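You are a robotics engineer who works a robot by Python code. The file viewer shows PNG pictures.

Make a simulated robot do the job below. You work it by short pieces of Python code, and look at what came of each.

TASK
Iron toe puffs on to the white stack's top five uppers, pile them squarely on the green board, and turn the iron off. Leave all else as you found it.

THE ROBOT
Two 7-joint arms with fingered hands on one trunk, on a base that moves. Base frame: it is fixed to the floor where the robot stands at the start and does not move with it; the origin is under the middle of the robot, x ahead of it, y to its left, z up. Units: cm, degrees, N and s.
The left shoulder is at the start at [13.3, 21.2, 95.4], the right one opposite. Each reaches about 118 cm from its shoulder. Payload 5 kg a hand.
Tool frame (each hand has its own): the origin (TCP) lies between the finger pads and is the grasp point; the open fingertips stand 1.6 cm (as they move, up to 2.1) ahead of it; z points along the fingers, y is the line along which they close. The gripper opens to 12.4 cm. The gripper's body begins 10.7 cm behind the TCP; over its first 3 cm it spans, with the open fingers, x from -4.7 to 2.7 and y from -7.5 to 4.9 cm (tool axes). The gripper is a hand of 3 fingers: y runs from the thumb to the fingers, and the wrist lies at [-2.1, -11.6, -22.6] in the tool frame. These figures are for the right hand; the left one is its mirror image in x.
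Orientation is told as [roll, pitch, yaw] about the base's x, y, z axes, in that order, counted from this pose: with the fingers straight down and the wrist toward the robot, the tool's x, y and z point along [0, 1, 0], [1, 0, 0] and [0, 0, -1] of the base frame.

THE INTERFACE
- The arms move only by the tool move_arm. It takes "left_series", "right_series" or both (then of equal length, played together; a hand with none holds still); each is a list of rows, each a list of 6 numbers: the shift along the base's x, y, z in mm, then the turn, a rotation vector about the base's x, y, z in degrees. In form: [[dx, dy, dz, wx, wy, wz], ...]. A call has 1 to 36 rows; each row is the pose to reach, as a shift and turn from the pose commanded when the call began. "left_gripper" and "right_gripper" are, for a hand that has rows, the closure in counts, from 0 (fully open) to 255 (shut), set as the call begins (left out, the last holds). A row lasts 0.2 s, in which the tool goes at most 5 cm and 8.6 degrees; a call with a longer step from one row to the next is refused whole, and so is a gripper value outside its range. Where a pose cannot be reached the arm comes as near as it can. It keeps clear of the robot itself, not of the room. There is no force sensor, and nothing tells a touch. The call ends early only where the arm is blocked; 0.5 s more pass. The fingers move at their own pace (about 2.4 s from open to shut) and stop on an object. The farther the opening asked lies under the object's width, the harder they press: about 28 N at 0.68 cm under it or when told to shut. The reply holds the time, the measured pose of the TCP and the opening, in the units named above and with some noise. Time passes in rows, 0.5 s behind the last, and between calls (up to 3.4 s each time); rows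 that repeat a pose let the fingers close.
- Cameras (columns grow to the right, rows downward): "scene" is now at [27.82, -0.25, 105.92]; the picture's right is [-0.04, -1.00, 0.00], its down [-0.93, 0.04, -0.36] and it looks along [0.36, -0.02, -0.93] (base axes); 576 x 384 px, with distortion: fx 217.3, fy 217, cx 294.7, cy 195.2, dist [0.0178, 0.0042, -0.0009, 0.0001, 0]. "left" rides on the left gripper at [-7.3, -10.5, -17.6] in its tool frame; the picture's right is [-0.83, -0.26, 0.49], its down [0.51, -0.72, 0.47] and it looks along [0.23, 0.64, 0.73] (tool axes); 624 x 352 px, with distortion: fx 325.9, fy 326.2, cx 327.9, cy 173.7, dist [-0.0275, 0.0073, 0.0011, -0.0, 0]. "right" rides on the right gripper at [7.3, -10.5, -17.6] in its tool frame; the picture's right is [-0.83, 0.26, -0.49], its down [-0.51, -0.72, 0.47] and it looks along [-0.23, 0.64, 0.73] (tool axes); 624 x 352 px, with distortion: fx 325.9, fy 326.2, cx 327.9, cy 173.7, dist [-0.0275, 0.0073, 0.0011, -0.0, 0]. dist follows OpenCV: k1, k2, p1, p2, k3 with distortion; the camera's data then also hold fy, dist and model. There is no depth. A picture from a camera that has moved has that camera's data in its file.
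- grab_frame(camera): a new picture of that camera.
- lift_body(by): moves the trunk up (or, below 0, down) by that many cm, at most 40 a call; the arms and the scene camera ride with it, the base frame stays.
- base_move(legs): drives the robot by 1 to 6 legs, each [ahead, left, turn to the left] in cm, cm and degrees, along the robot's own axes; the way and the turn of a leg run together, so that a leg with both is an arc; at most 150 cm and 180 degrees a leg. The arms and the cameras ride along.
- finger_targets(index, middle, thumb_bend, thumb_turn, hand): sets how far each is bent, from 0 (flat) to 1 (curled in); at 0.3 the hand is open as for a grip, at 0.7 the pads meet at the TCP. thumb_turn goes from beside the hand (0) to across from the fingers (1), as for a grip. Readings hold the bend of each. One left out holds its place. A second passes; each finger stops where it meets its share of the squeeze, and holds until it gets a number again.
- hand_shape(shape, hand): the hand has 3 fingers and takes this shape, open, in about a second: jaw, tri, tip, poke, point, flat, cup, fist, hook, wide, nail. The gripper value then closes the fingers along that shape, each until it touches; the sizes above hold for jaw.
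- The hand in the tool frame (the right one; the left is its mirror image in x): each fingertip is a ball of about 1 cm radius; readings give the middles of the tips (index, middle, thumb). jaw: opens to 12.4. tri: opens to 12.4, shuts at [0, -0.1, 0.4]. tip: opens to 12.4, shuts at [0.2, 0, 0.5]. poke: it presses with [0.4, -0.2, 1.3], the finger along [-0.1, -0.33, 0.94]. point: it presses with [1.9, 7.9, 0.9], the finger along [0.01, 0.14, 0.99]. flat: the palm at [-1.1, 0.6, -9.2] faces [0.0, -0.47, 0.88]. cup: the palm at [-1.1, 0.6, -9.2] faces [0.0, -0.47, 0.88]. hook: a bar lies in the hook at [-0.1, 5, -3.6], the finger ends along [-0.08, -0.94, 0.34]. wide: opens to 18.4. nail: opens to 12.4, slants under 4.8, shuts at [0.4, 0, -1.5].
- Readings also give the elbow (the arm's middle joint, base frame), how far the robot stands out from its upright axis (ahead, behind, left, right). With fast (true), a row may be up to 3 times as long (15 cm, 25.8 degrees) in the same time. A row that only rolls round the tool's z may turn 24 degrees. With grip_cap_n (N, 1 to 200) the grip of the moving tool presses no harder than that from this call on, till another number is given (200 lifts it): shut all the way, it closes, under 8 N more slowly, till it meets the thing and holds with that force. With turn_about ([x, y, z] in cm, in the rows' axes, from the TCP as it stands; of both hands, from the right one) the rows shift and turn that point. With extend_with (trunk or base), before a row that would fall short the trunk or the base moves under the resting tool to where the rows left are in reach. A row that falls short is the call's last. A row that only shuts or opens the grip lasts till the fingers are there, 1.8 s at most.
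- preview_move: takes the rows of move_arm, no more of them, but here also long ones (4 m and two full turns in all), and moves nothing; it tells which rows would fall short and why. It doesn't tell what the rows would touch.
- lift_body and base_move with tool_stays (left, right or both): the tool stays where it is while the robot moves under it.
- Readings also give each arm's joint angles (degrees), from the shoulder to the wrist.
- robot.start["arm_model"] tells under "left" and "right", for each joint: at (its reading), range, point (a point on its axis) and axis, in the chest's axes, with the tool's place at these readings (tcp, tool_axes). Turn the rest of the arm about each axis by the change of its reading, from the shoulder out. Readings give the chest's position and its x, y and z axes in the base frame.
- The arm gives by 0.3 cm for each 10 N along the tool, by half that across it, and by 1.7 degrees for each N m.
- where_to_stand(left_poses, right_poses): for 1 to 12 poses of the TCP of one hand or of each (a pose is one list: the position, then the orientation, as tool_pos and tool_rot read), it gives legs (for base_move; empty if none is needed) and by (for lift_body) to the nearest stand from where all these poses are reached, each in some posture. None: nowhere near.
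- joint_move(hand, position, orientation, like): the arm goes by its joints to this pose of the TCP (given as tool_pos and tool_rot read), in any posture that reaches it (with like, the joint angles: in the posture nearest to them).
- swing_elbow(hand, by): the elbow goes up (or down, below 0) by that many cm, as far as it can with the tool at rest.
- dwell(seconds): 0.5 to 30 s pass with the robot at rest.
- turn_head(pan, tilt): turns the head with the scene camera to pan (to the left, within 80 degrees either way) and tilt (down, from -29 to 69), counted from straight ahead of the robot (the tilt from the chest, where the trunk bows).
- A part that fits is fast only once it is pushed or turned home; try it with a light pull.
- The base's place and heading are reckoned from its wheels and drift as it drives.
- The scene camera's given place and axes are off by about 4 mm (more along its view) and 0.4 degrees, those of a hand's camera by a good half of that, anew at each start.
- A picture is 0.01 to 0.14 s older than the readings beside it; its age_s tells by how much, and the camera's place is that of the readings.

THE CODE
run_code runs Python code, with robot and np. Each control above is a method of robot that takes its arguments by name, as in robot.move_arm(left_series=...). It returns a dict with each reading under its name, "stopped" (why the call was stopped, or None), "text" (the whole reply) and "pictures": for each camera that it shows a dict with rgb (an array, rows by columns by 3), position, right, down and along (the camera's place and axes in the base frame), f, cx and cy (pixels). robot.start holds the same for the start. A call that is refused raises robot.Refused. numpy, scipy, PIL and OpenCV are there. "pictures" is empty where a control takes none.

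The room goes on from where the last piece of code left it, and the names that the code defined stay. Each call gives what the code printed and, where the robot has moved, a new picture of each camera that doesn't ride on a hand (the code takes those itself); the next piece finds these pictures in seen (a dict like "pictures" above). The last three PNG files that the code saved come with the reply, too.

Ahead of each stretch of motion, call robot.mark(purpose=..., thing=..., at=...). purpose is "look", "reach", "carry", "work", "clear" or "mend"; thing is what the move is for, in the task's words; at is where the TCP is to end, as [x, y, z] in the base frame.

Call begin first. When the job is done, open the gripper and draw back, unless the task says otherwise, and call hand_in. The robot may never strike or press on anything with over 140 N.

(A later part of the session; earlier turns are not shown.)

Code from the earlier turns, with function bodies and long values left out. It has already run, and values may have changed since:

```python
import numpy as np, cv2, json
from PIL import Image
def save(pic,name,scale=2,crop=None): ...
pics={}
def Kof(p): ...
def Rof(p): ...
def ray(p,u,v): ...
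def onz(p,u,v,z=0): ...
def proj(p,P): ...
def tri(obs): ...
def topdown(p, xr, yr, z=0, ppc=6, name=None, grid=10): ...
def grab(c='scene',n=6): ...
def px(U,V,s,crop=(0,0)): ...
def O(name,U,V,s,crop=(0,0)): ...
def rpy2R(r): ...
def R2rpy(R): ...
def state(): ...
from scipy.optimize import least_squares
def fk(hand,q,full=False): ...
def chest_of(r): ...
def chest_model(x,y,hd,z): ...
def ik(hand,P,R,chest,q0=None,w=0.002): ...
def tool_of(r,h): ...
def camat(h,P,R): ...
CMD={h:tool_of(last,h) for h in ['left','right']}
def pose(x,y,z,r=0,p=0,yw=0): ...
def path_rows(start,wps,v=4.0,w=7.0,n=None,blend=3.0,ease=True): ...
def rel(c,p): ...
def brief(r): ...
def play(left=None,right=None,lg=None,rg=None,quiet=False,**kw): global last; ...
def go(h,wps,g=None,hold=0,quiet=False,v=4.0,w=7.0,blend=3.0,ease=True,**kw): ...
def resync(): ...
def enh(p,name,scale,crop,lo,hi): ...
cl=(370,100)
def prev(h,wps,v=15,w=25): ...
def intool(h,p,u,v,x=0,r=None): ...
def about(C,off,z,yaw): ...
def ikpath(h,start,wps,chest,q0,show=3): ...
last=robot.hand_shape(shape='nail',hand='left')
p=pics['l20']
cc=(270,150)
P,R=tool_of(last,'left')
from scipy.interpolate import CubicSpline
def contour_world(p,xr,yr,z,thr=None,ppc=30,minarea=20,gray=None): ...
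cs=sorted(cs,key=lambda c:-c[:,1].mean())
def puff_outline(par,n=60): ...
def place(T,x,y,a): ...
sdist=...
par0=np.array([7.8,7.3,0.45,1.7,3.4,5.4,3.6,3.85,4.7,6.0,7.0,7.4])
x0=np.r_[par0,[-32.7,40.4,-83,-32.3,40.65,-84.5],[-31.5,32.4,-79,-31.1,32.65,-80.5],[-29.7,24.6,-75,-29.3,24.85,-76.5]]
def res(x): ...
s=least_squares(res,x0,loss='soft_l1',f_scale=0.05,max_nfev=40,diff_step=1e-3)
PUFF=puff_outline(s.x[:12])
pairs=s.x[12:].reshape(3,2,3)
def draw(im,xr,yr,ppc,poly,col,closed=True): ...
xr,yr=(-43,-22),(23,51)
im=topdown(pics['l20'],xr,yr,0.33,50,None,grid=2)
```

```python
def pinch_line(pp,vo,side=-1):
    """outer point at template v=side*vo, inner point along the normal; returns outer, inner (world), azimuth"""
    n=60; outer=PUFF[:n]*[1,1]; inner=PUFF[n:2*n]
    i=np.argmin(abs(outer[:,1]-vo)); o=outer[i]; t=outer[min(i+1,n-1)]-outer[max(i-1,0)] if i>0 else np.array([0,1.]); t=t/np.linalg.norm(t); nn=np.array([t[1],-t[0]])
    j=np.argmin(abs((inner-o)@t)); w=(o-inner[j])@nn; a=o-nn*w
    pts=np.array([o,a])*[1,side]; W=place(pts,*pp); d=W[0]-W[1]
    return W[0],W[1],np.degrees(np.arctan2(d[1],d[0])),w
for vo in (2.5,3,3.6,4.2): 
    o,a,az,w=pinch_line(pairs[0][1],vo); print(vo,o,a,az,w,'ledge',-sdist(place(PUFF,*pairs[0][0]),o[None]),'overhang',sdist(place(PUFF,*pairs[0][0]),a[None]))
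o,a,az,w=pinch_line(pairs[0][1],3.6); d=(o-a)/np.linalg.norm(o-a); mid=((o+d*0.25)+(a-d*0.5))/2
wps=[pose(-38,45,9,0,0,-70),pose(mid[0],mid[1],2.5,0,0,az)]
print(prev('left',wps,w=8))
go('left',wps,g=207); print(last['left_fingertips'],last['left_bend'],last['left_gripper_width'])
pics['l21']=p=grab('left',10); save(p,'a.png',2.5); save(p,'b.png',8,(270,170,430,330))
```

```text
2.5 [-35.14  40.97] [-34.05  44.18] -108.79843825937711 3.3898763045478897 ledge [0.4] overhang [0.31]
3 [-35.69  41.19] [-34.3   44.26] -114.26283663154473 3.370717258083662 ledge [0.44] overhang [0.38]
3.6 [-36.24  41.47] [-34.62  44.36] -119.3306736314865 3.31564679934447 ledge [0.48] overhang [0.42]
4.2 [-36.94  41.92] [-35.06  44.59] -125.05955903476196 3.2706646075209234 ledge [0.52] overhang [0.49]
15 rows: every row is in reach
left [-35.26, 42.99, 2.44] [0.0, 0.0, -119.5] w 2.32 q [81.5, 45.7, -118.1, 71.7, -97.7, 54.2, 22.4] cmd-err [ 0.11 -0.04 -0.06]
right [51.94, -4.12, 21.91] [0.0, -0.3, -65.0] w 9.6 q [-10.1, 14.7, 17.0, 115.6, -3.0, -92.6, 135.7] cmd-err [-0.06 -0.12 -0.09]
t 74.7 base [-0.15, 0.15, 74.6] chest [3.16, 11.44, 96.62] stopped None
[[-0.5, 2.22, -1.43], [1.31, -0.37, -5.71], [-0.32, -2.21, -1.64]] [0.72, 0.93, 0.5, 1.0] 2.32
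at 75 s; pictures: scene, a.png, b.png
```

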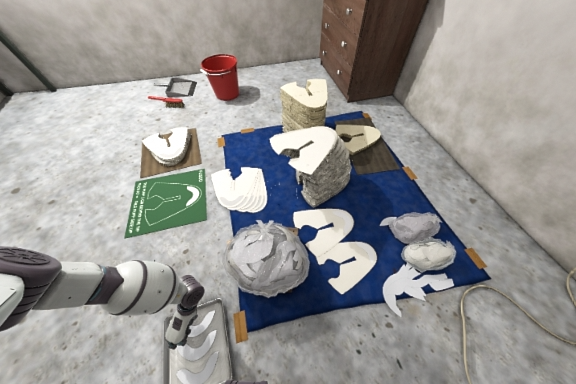

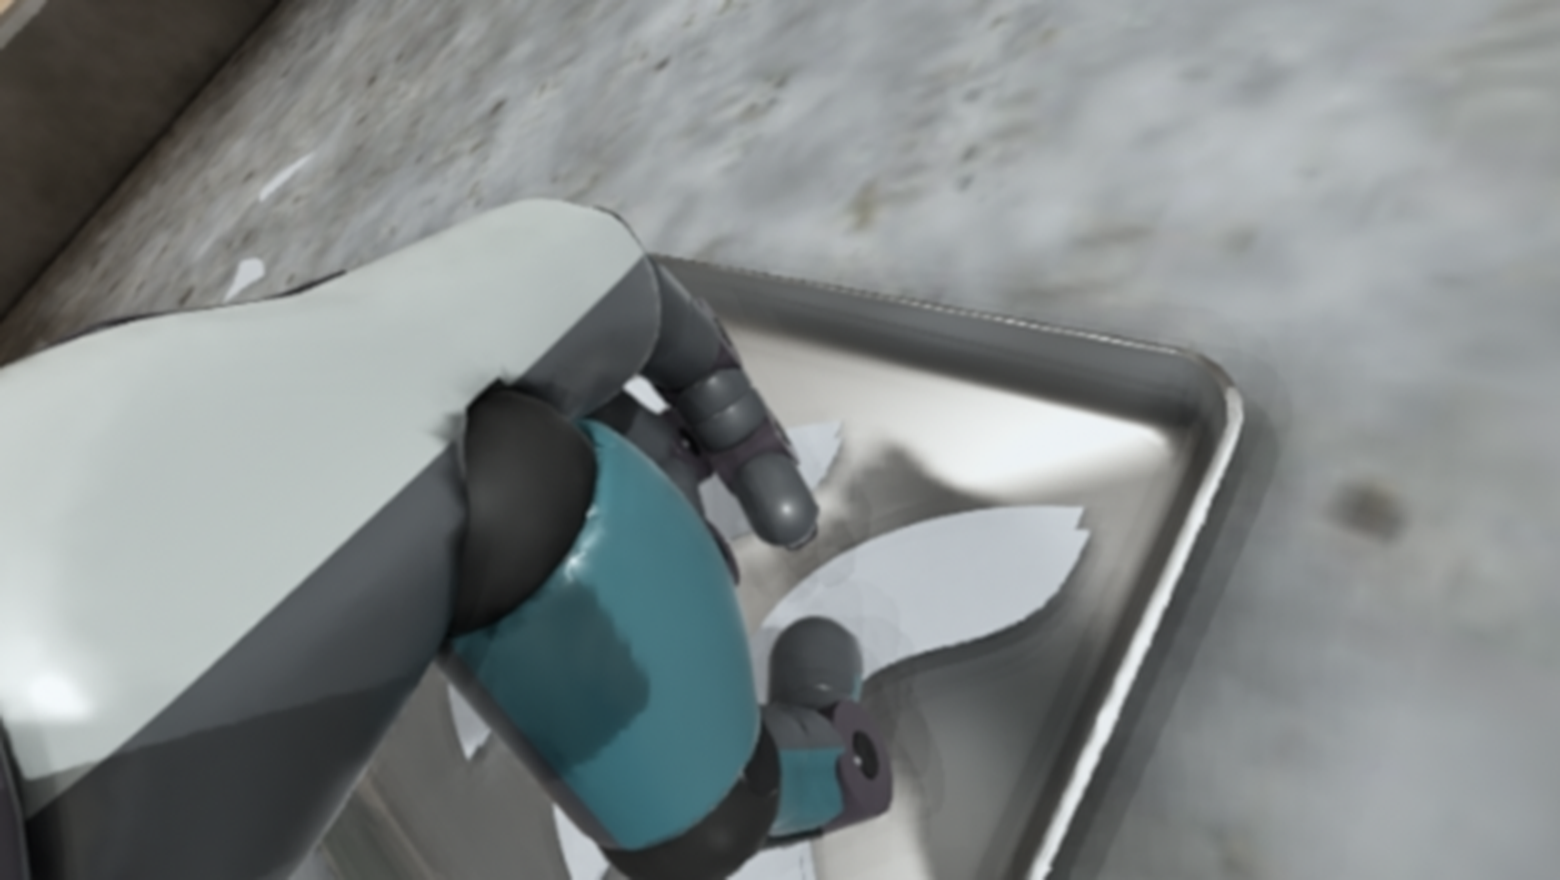

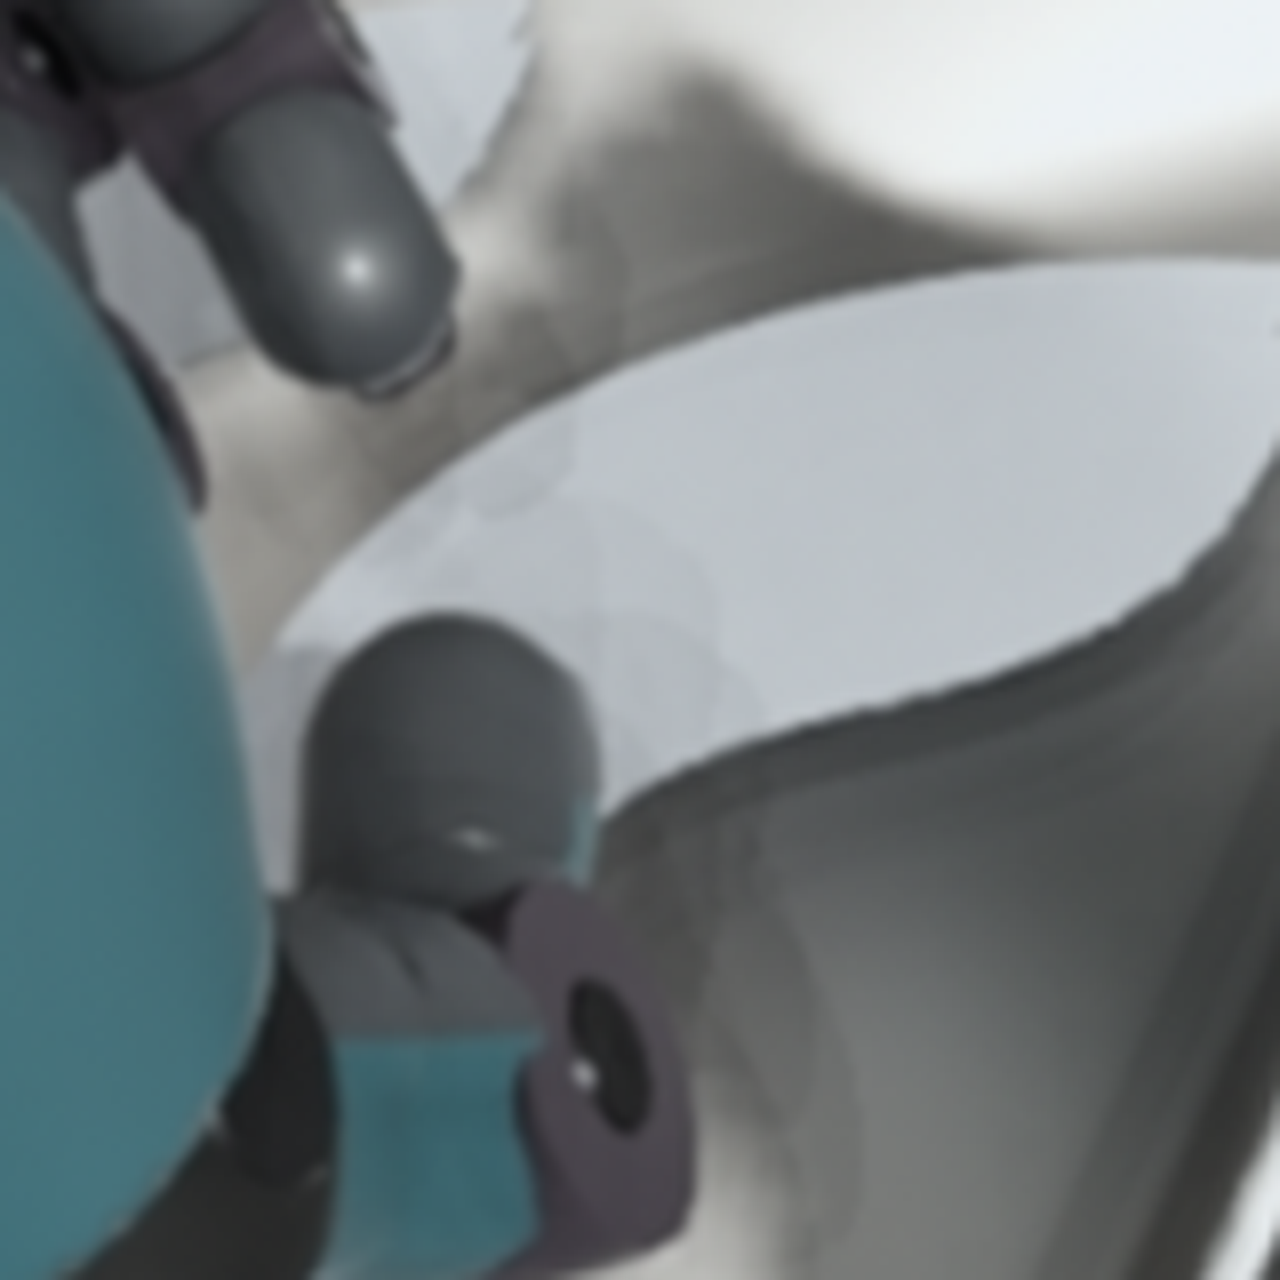

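```python
p=pics['l21']; cc=(270,170)
for x in [-0.4,-0.5,-0.6]: print(x,intool('left',p,*px(412,375,8,cc),x))
print(intool('left',p,*px(368,400,8,cc),0.0),intool('left',p,*px(457,345,8,cc),-1.0))
def overlay(p,polys,crop,s,name=None,gam=None):
    im=np.array(Image.fromarray(p['rgb']).crop(crop).resize((int((crop[2]-crop[0])*s),int((crop[3]-crop[1])*s)),Image.BICUBIC)).copy()
    if gam: im=((im/255.)**gam*255).astype(np.uint8)
    for P3,col in polys:
        uv=(proj(p,P3)-crop[:2]+0.5)*s-0.5
        if len(uv)<=2:
            for c in uv: cv2.circle(im,(int(c[0]),int(c[1])),3,col,-1)
        else: cv2.polylines(im,[np.round(uv*8).astype(np.int32)],True,col,1,cv2.LINE_AA,3)
    if name: Image.fromarray(im).save(name)
    return im
def z3(poly,z): return np.c_[poly,np.full(len(poly),z)]
overlay(p,[(z3(place(PUFF,*pairs[0][0]),0.3),(0,0,255)),(z3(place(PUFF,*pairs[0][1]),0.4),(255,0,0))],(280,170,450,310),9,'a.png')
```

```text
-0.4 [-0.4   1.55 -0.2 ]
-0.5 [-0.5   1.38 -0.45]
-0.6 [-0.6  1.2 -0.7]
[ 0.    1.47 -0.33] [-1.    1.35 -0.54]
at 75 s; pictures: a.png
```

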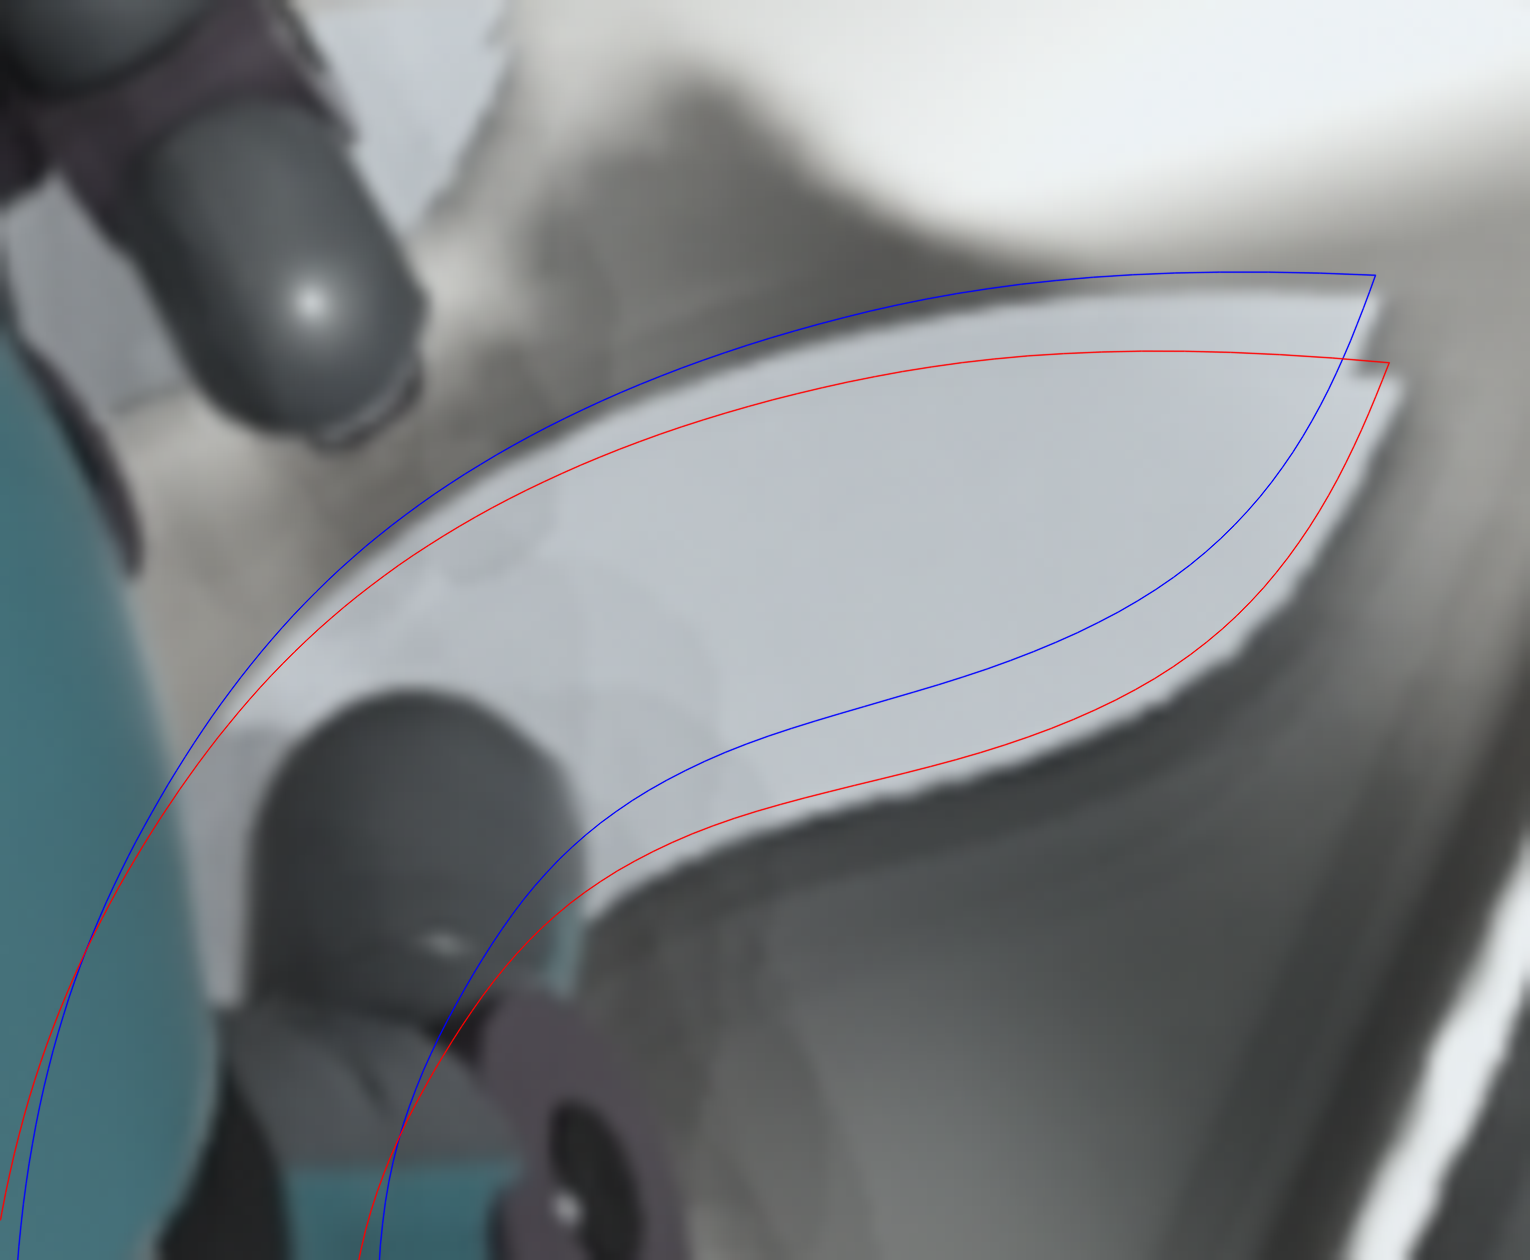

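```python
p=pics['l21']; cc=(280,170)
def W2(p,pts,s,cc,z): return np.array([onz(p,*px(U,V,s,cc),z)[:2] for U,V in pts])
lo=W2(p,[(1385,293),(1200,290),(1000,305),(800,345),(600,420),(420,528),(300,632)],9,cc,0.3)
tp=W2(p,[(1405,380),(1340,540),(1200,680),(1000,770),(800,825),(640,885)],9,cc,0.4)
def res(x):
    A=place(PUFF,*(pairs[0][0]+x)); B=place(PUFF,*(pairs[0][1]+x))
    return np.r_[sdist(A,lo),sdist(B,tp),x[2]*0.05]
s=least_squares(res,np.zeros(3)+0.01,diff_step=None,x_scale=[1,1,5],method='lm'); print(s.x,s.fun)
pp=pairs[0]+s.x
o,a,az,w=pinch_line(pp[1],3.6); d=(o-a)/np.linalg.norm(o-a); print(o,a,az,w)
go('left',[(CMD['left'][0]+[0,0,-0.8],CMD['left'][1])],g=183,hold=2,v=1); ft=np.array(last['left_fingertips']); print(ft,last['left_gripper_width'])
pics['l22']=p=grab('left',10); overlay(p,[(z3(place(PUFF,*pp[0]),0.3),(0,0,255)),(z3(place(PUFF,*pp[1]),0.4),(255,0,0))],(280,170,450,310),9,'a.png')
```

```text
[ 0.01  0.01 -0.  ] [ 0.11 -0.13 -0.14 -0.12 -0.15 -0.18 -0.16  0.15  0.23  0.18  0.15  0.18  0.18 -0.  ]
[-36.23  41.48] [-34.61  44.37] -119.3306736314865 3.31564679934447
left [-35.35, 43.04, 1.69] [0.0, -0.1, -119.5] w 3.47 q [80.7, 44.9, -117.8, 69.9, -97.1, 53.9, 21.5] cmd-err [ 0.02  0.01 -0.01]
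right [51.94, -4.13, 21.9] [0.0, -0.3, -65.0] w 9.6 q [-10.1, 14.7, 17.0, 115.5, -3.0, -92.6, 135.7] cmd-err [-0.06 -0.13 -0.1 ]
t 75.6 base [-0.15, 0.15, 74.6] chest [3.16, 11.44, 96.62] stopped None
[[-0.41  2.66 -1.39]
 [ 1.31 -0.37 -5.71]
 [-0.25 -2.76 -1.64]] 3.47
at 76 s; pictures: scene, a.png
```

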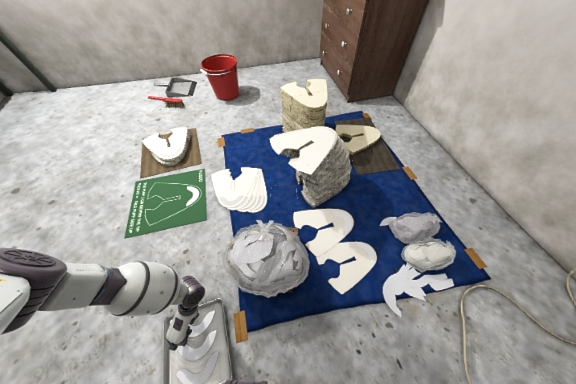

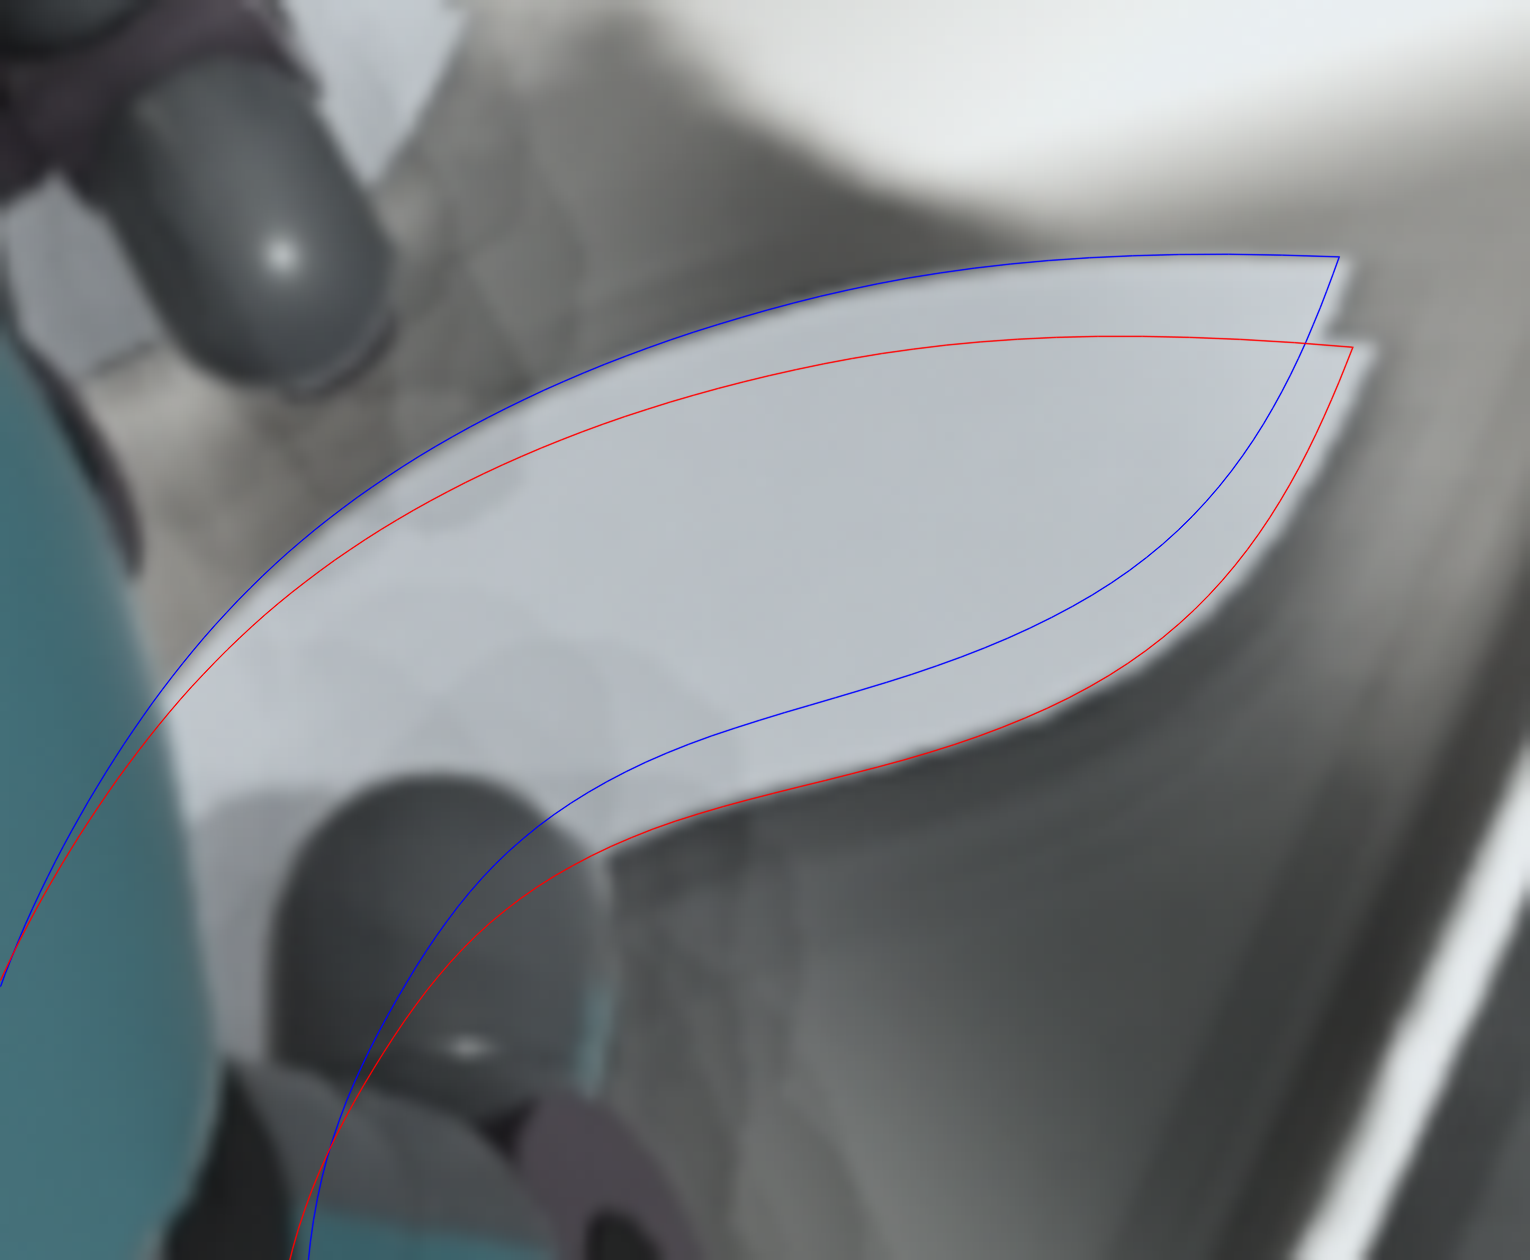

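```python
def sdist(poly,pts):
    a=poly; b=np.roll(poly,-1,0); ab=b-a; L=(ab**2).sum(1)+1e-12
    r=pts[:,None]-a; t=np.clip((r*ab).sum(2)/L,0,1); d=np.linalg.norm(r-t[...,None]*ab,axis=2).min(1)
    y=pts[:,1:2]; cond=(a[:,1]>y)!=(b[:,1]>y)
    xs=a[:,0]+(y-a[:,1])*ab[:,0]/np.where(ab[:,1]==0,1e-12,ab[:,1])
    ins=(cond&(pts[:,0:1]<xs)).sum(1)%2==1
    return np.where(ins,-d,d)
R=rpy2R([0,-3,az]); nail=np.array([-0.38,1.9,-0.33]); tgt=np.r_[o+d*0.25,0.3]
P=tgt-R@nail; print(P)
go('left',[(P+[0,0,0.6],R),(P+[0,0,-0.05],R)],v=0.8,hold=1,blend=0.2); print(last['left_fingertips'],last['left_gripper_width'])
def shot(h,name,polys=[],crop=(280,170,450,310),s=9,fn='a.png',n=8):
    pics[name]=p=grab(h,n); overlay(p,polys,crop,s,fn); return p
pl=[(z3(place(PUFF,*pp[0]),0.3),(0,0,255)),(z3(place(PUFF,*pp[1]),0.4),(255,0,0))]
shot('left','l23',pl);
```

```text
[-35.1   42.72  -0.13]
left [-34.99, 42.79, -0.24] [0.1, -2.8, -119.3] w 3.53 q [79.0, 41.5, -116.8, 64.0, -93.7, 56.4, 18.1] cmd-err [ 0.11  0.07 -0.06]
right [51.95, -4.14, 21.88] [0.0, -0.3, -65.0] w 9.6 q [-10.1, 14.7, 17.0, 115.5, -3.0, -92.6, 135.7] cmd-err [-0.05 -0.14 -0.12]
t 77.1 base [-0.15, 0.15, 74.6] chest [3.19, 11.41, 96.62] stopped None
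[[-0.45, 2.72, -1.49], [1.31, -0.37, -5.71], [-0.25, -2.76, -1.64]] 3.53
at 77 s; pictures: scene, a.png
```

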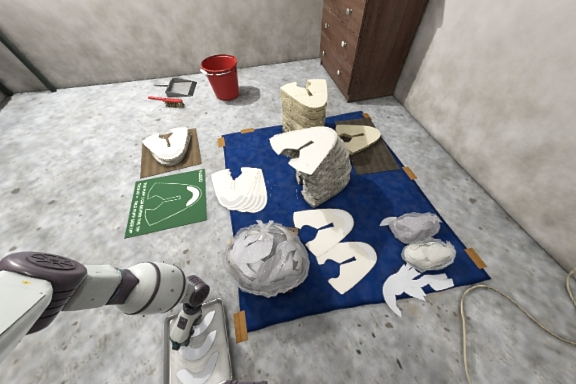

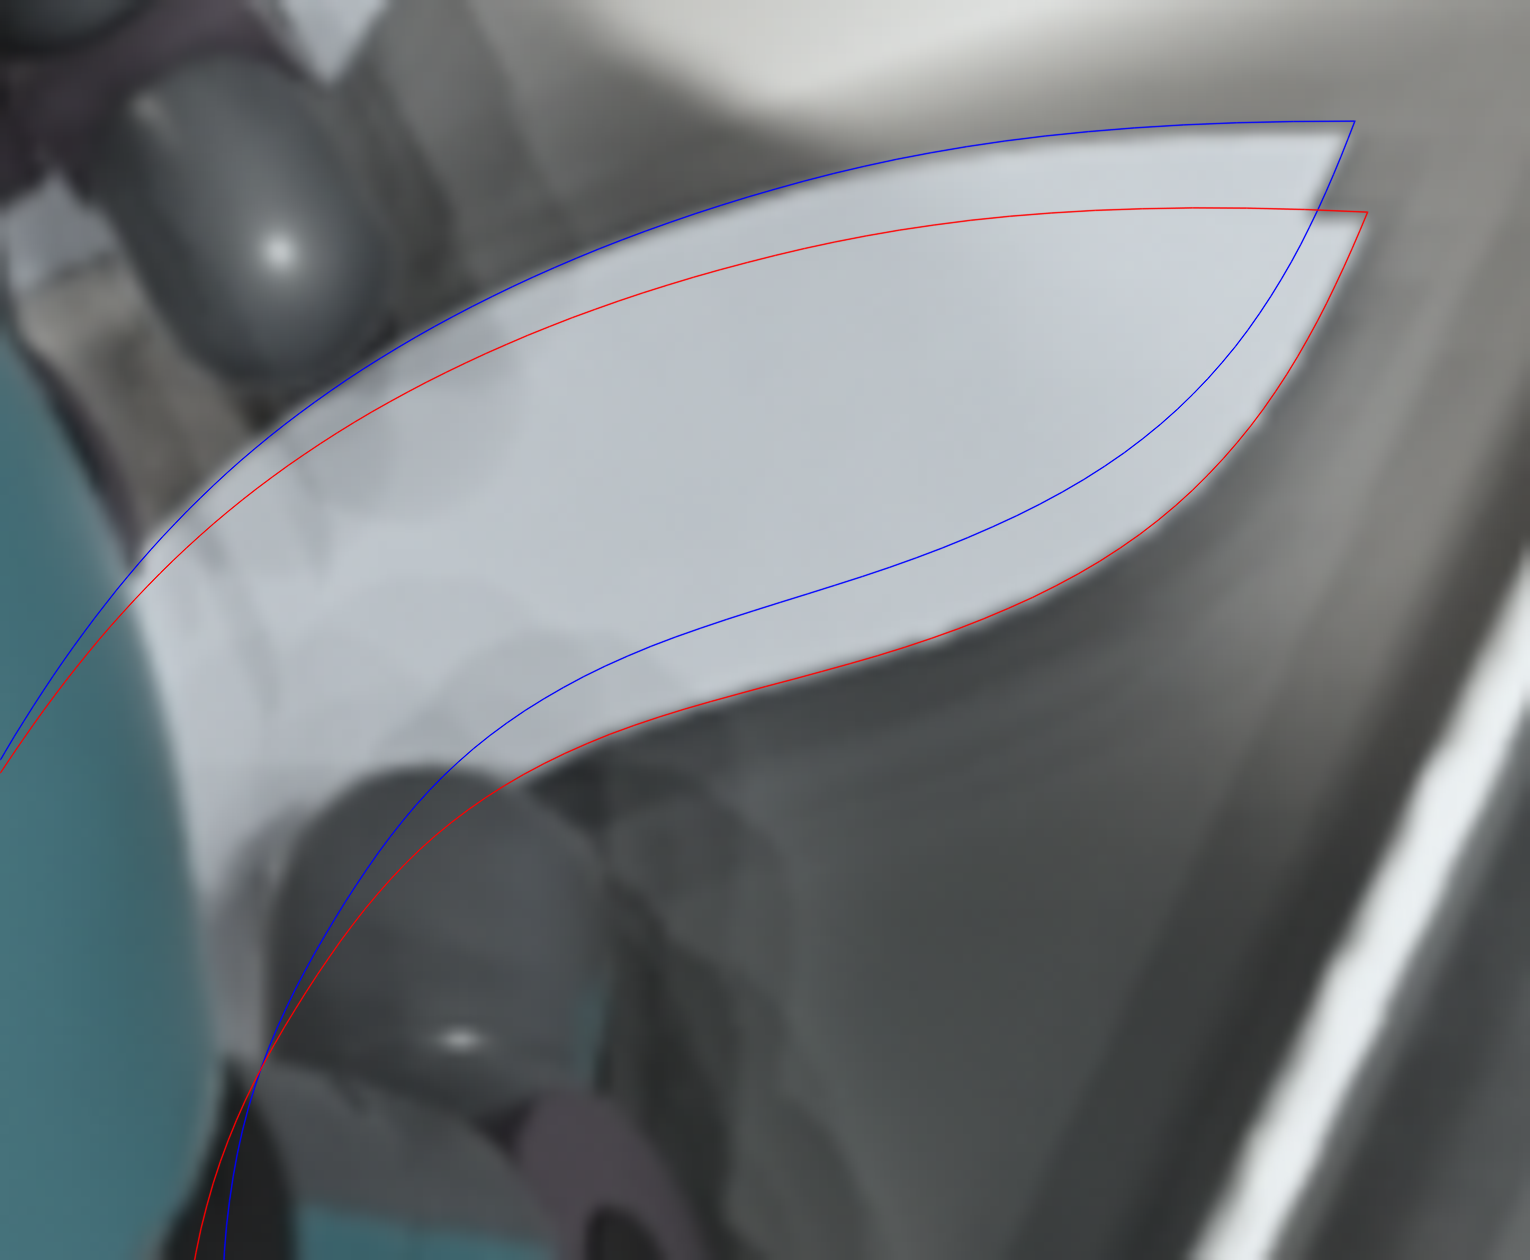

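```python
go('left',[(CMD['left'][0]+np.r_[-d*0.08,-0.28],R)],v=0.5,hold=1); print(last['left_fingertips'],last['left_gripper_width'])
shot('left','l24',pl);
```

```text
left [-35.01, 42.73, -0.11] [-0.1, -2.6, -119.2] w 3.53 q [79.0, 41.5, -116.8, 64.1, -93.9, 56.1, 18.3] cmd-err [ 0.05 -0.06  0.35]
right [51.87, -4.12, 21.83] [0.0, -0.2, -65.0] w 9.6 q [-10.1, 14.7, 17.0, 115.5, -3.0, -92.5, 135.7] cmd-err [-0.13 -0.12 -0.17]
t 78.1 base [-0.15, 0.15, 74.6] chest [3.15, 11.34, 96.69] stopped None
[[-0.45, 2.72, -1.49], [1.31, -0.37, -5.71], [-0.37, -2.7, -1.66]] 3.53
at 78 s; pictures: scene, a.png
```

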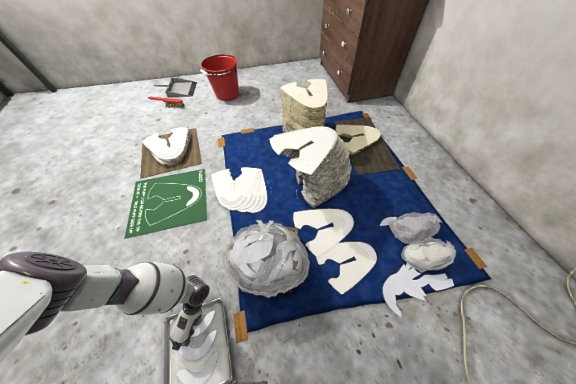

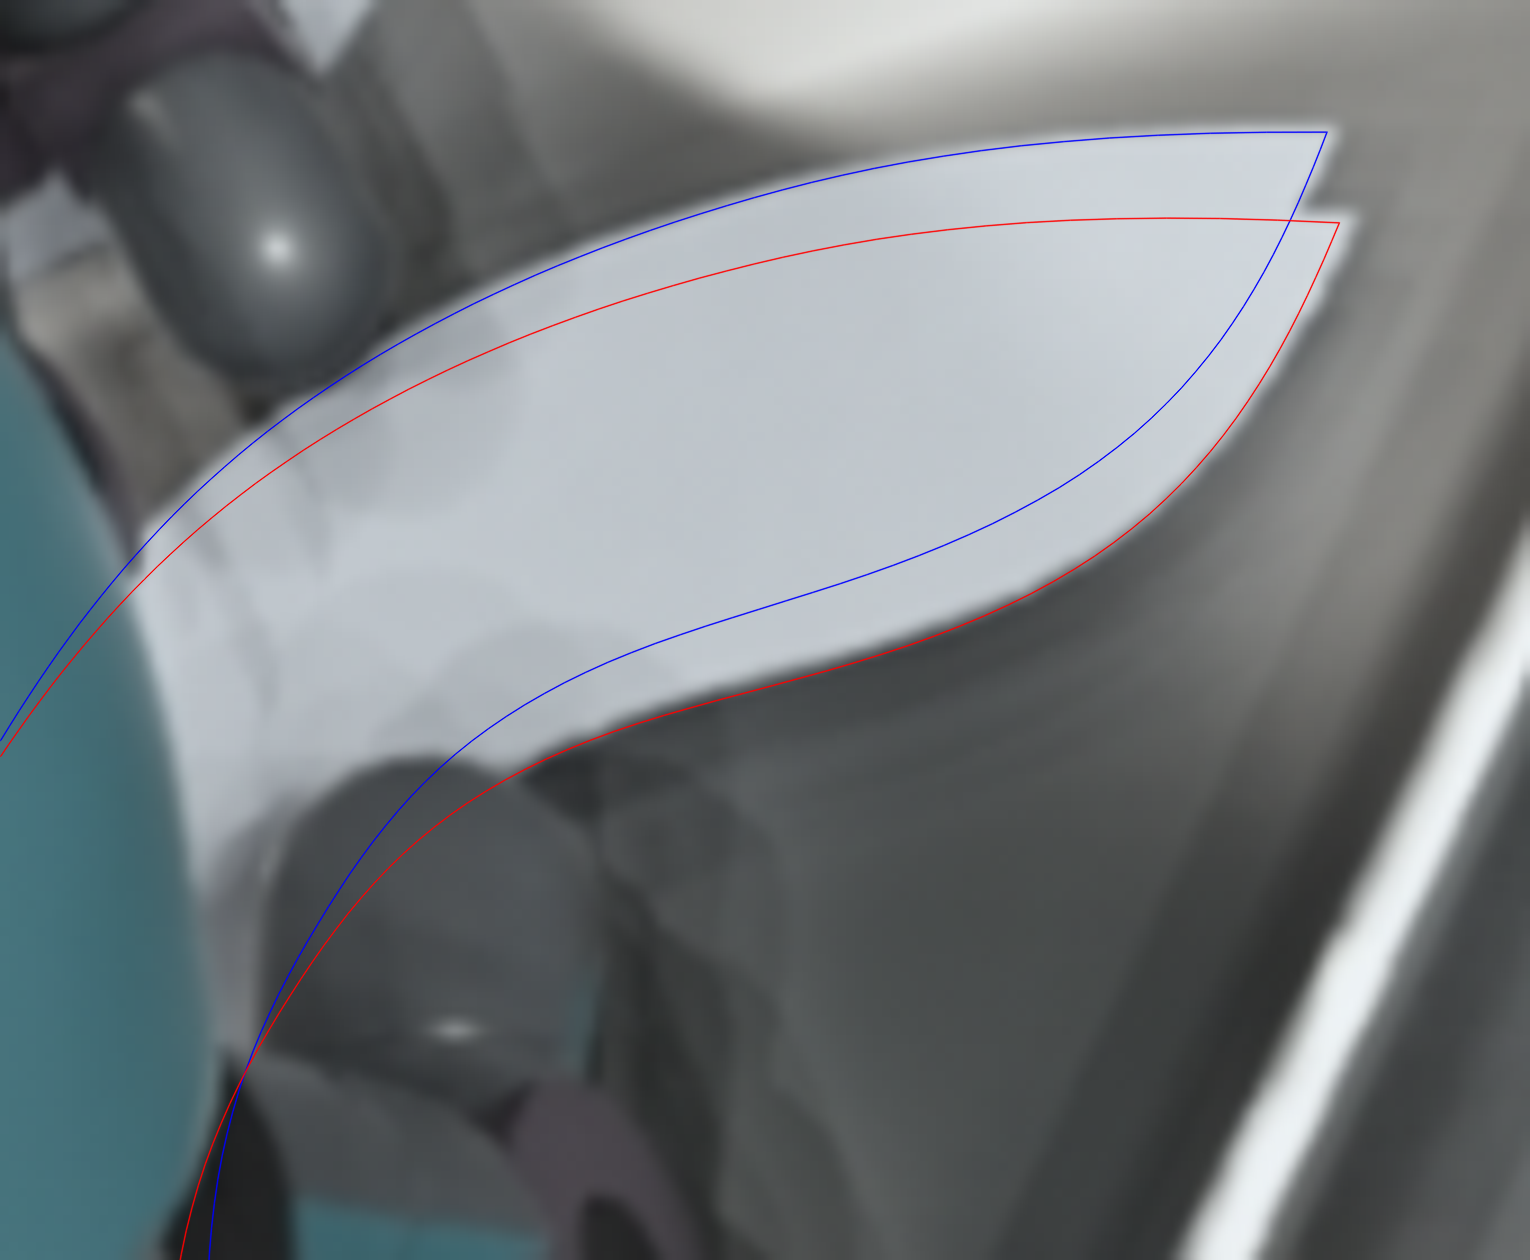

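```python
P0=CMD['left'][0].copy(); Pn=P0+np.r_[-d*0.2,0]
go('left',[(P0+[0,0,0.65],R),(Pn+[0,0,0.65],R),(Pn+[0,0,0.08],R)],v=0.5,hold=1,blend=0.1); print(last['left_fingertips'],last['left_gripper_width'])
shot('left','l25',pl);
```

```text
left [-34.94, 42.99, -0.06] [-0.1, -2.7, -119.3] w 3.58 q [79.1, 41.5, -116.7, 64.2, -93.9, 56.3, 18.3] cmd-err [0.02 0.03 0.32]
right [51.87, -4.12, 21.85] [0.0, -0.2, -65.0] w 9.6 q [-10.1, 14.7, 17.0, 115.5, -3.0, -92.6, 135.7] cmd-err [-0.13 -0.12 -0.15]
t 79.4 base [-0.15, 0.15, 74.6] chest [3.14, 11.35, 96.69] stopped None
[[-0.45, 2.72, -1.49], [1.31, -0.37, -5.71], [-0.32, -2.87, -1.62]] 3.58
at 79 s; pictures: scene, a.png
```

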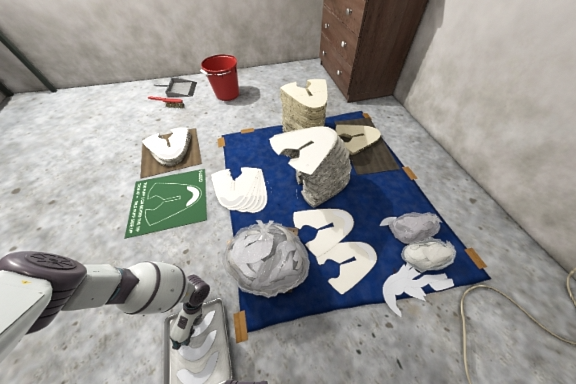

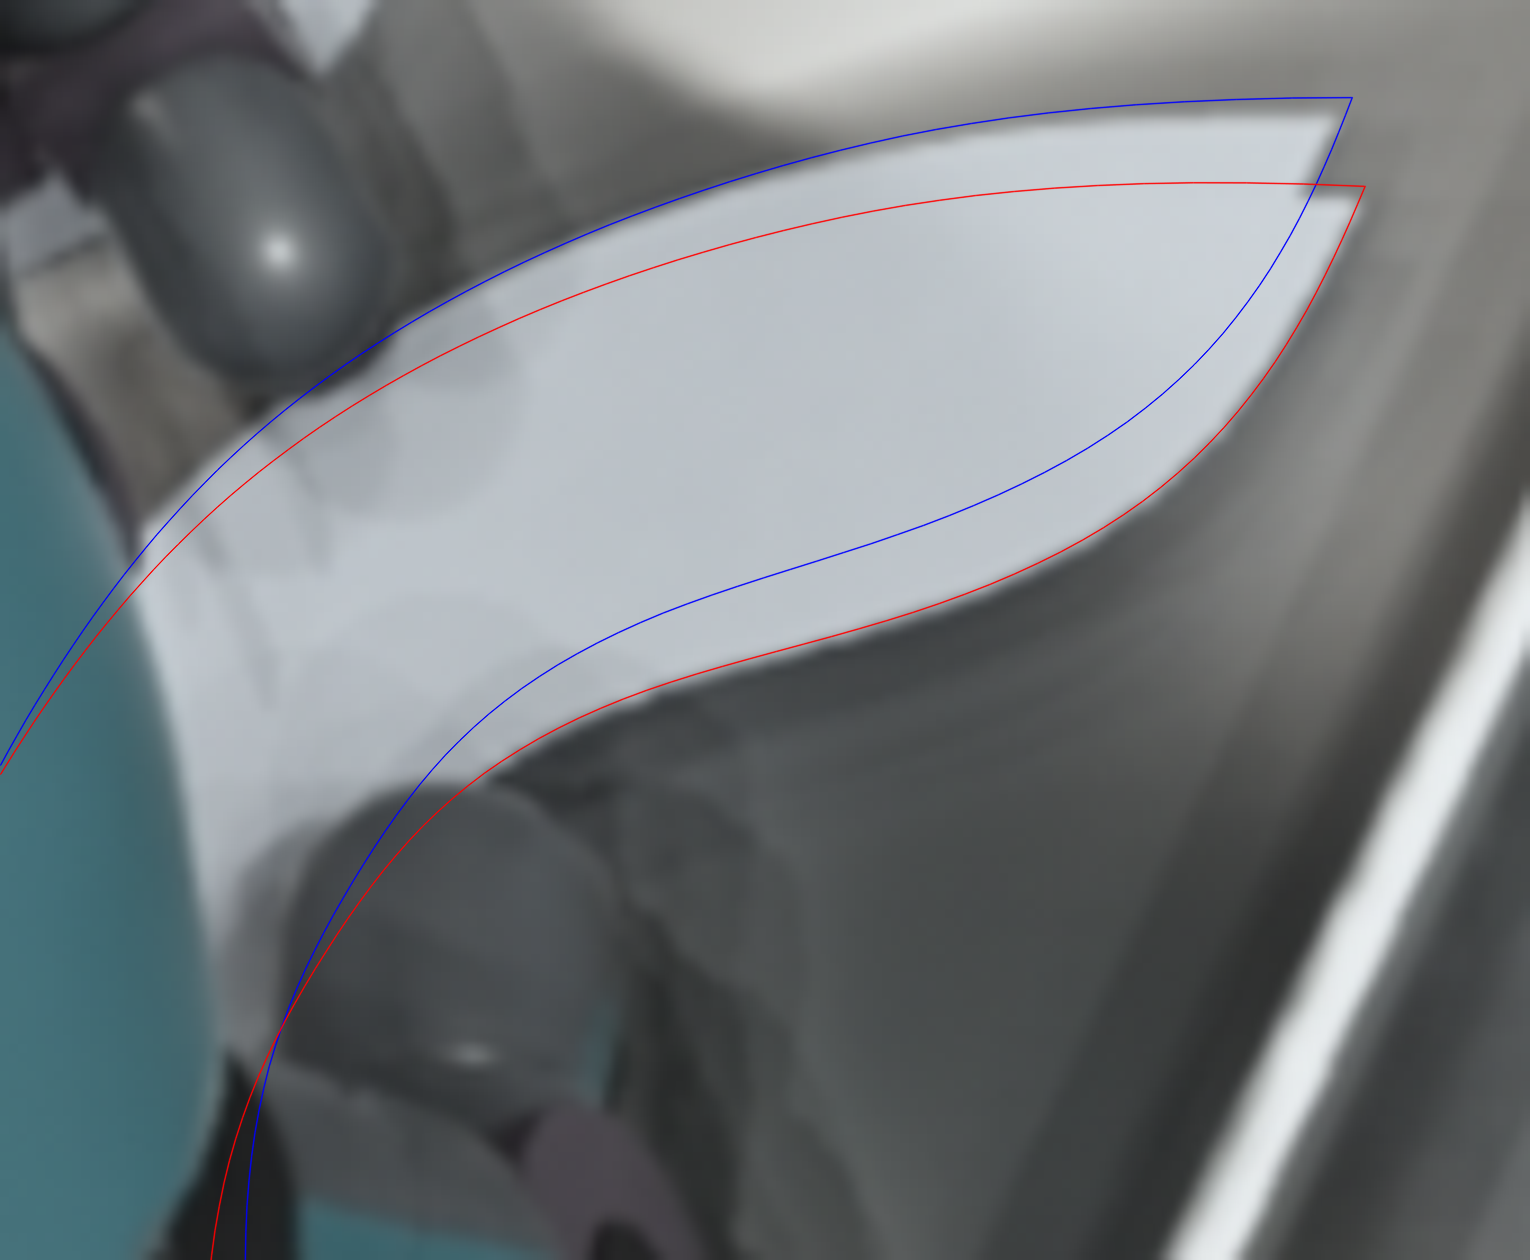

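```python
go('left',[CMD['left']],g=255,grip_cap_n=5); print(last['left_fingertips'],last['left_gripper_width'])
shot('left','l26',pl);
```

```text
left [-34.86, 43.06, -0.05] [-0.4, -2.9, -119.2] w 1.36 q [79.1, 41.2, -116.6, 63.7, -93.8, 56.6, 18.2] cmd-err [0.1  0.1  0.33]
right [51.87, -4.12, 21.85] [0.0, -0.3, -65.0] w 9.6 q [-10.1, 14.7, 17.0, 115.5, -3.0, -92.6, 135.7] cmd-err [-0.13 -0.12 -0.15]
t 80.6 base [-0.15, 0.15, 74.6] chest [3.14, 11.36, 96.68] stopped None
[[-0.59, 1.3, -1.49], [1.31, -0.37, -5.71], [-0.33, -2.11, -1.72]] 1.36
at 81 s; pictures: scene, a.png
```

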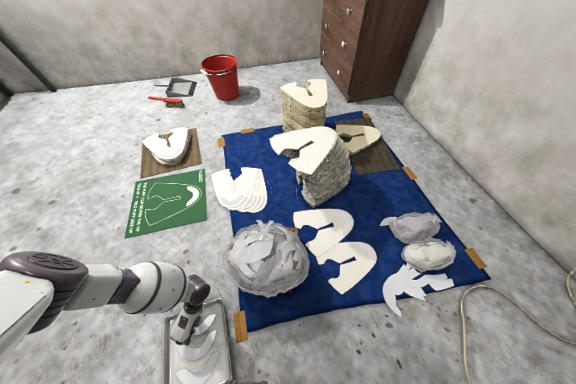

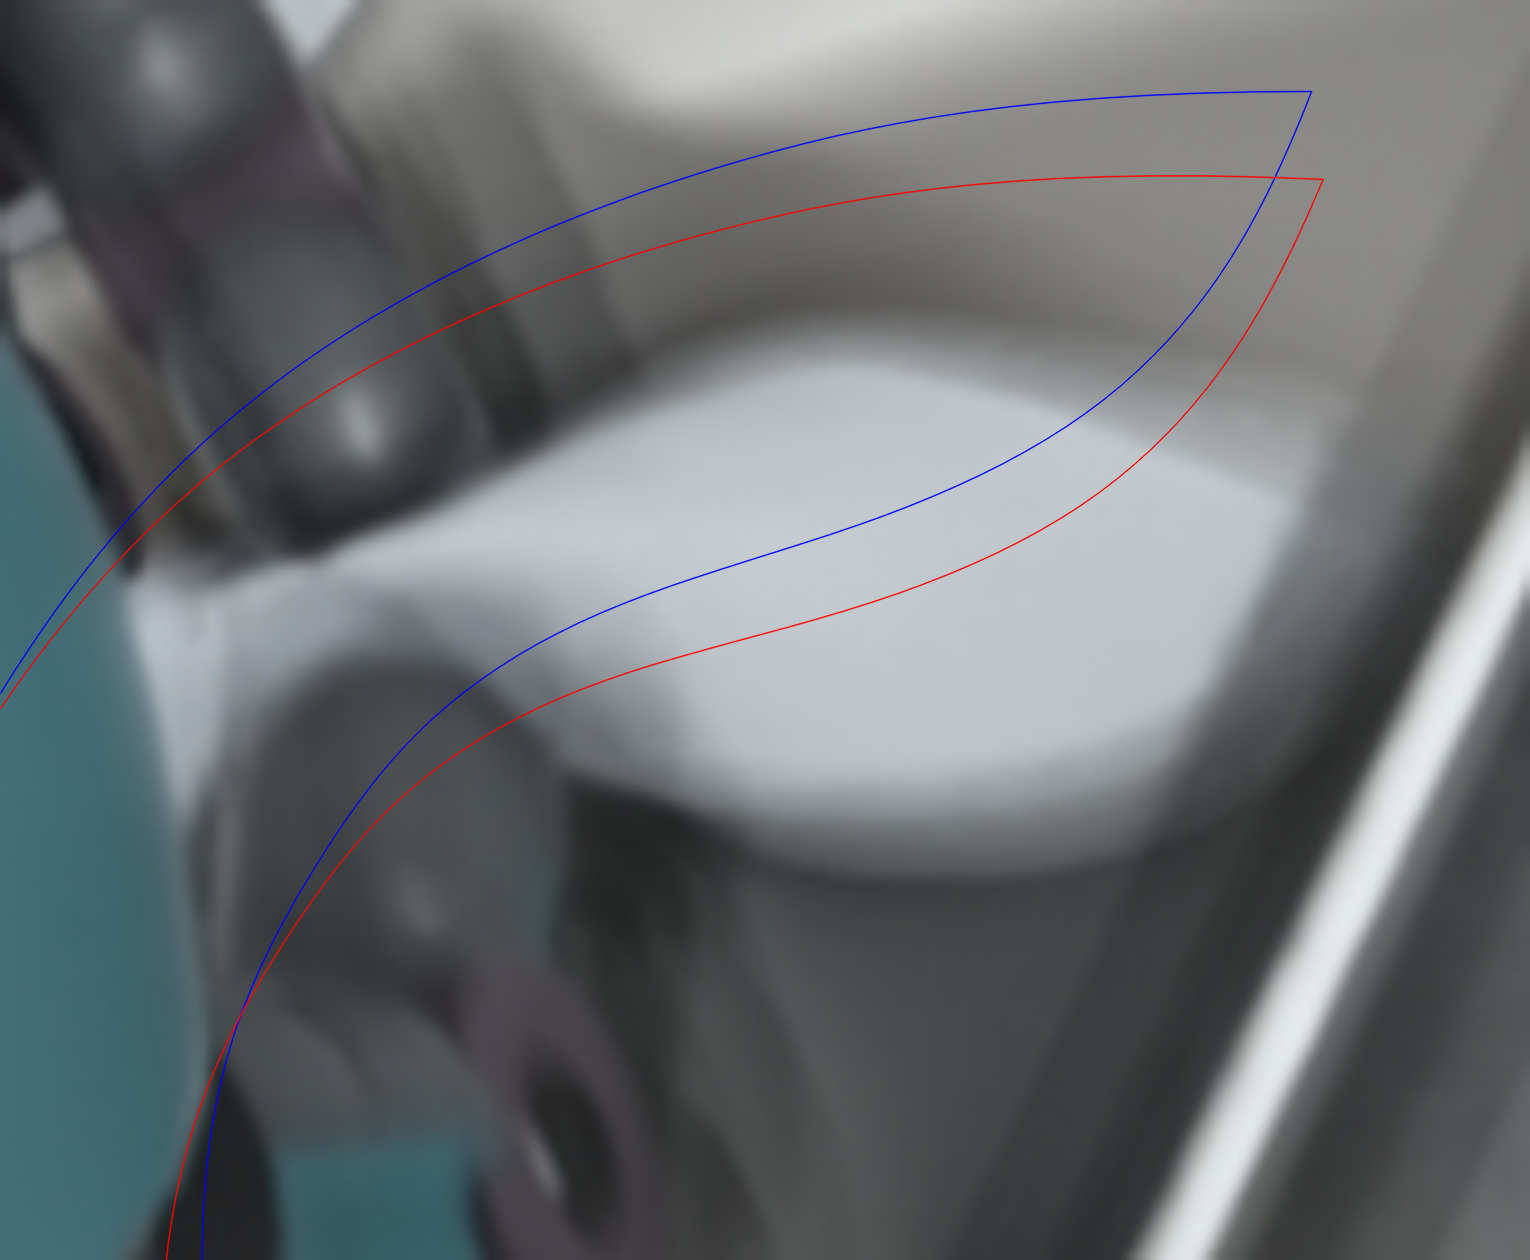

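```python
r=robot.grab_frame(camera='left'); print(r['text'],r['taken'])
p=shot('left','l27',[],crop=(270,150,480,352),s=6); save(p,'b.png',2.5)
```

```text
taken
at 81 s; pictures: a.png, b.png
```

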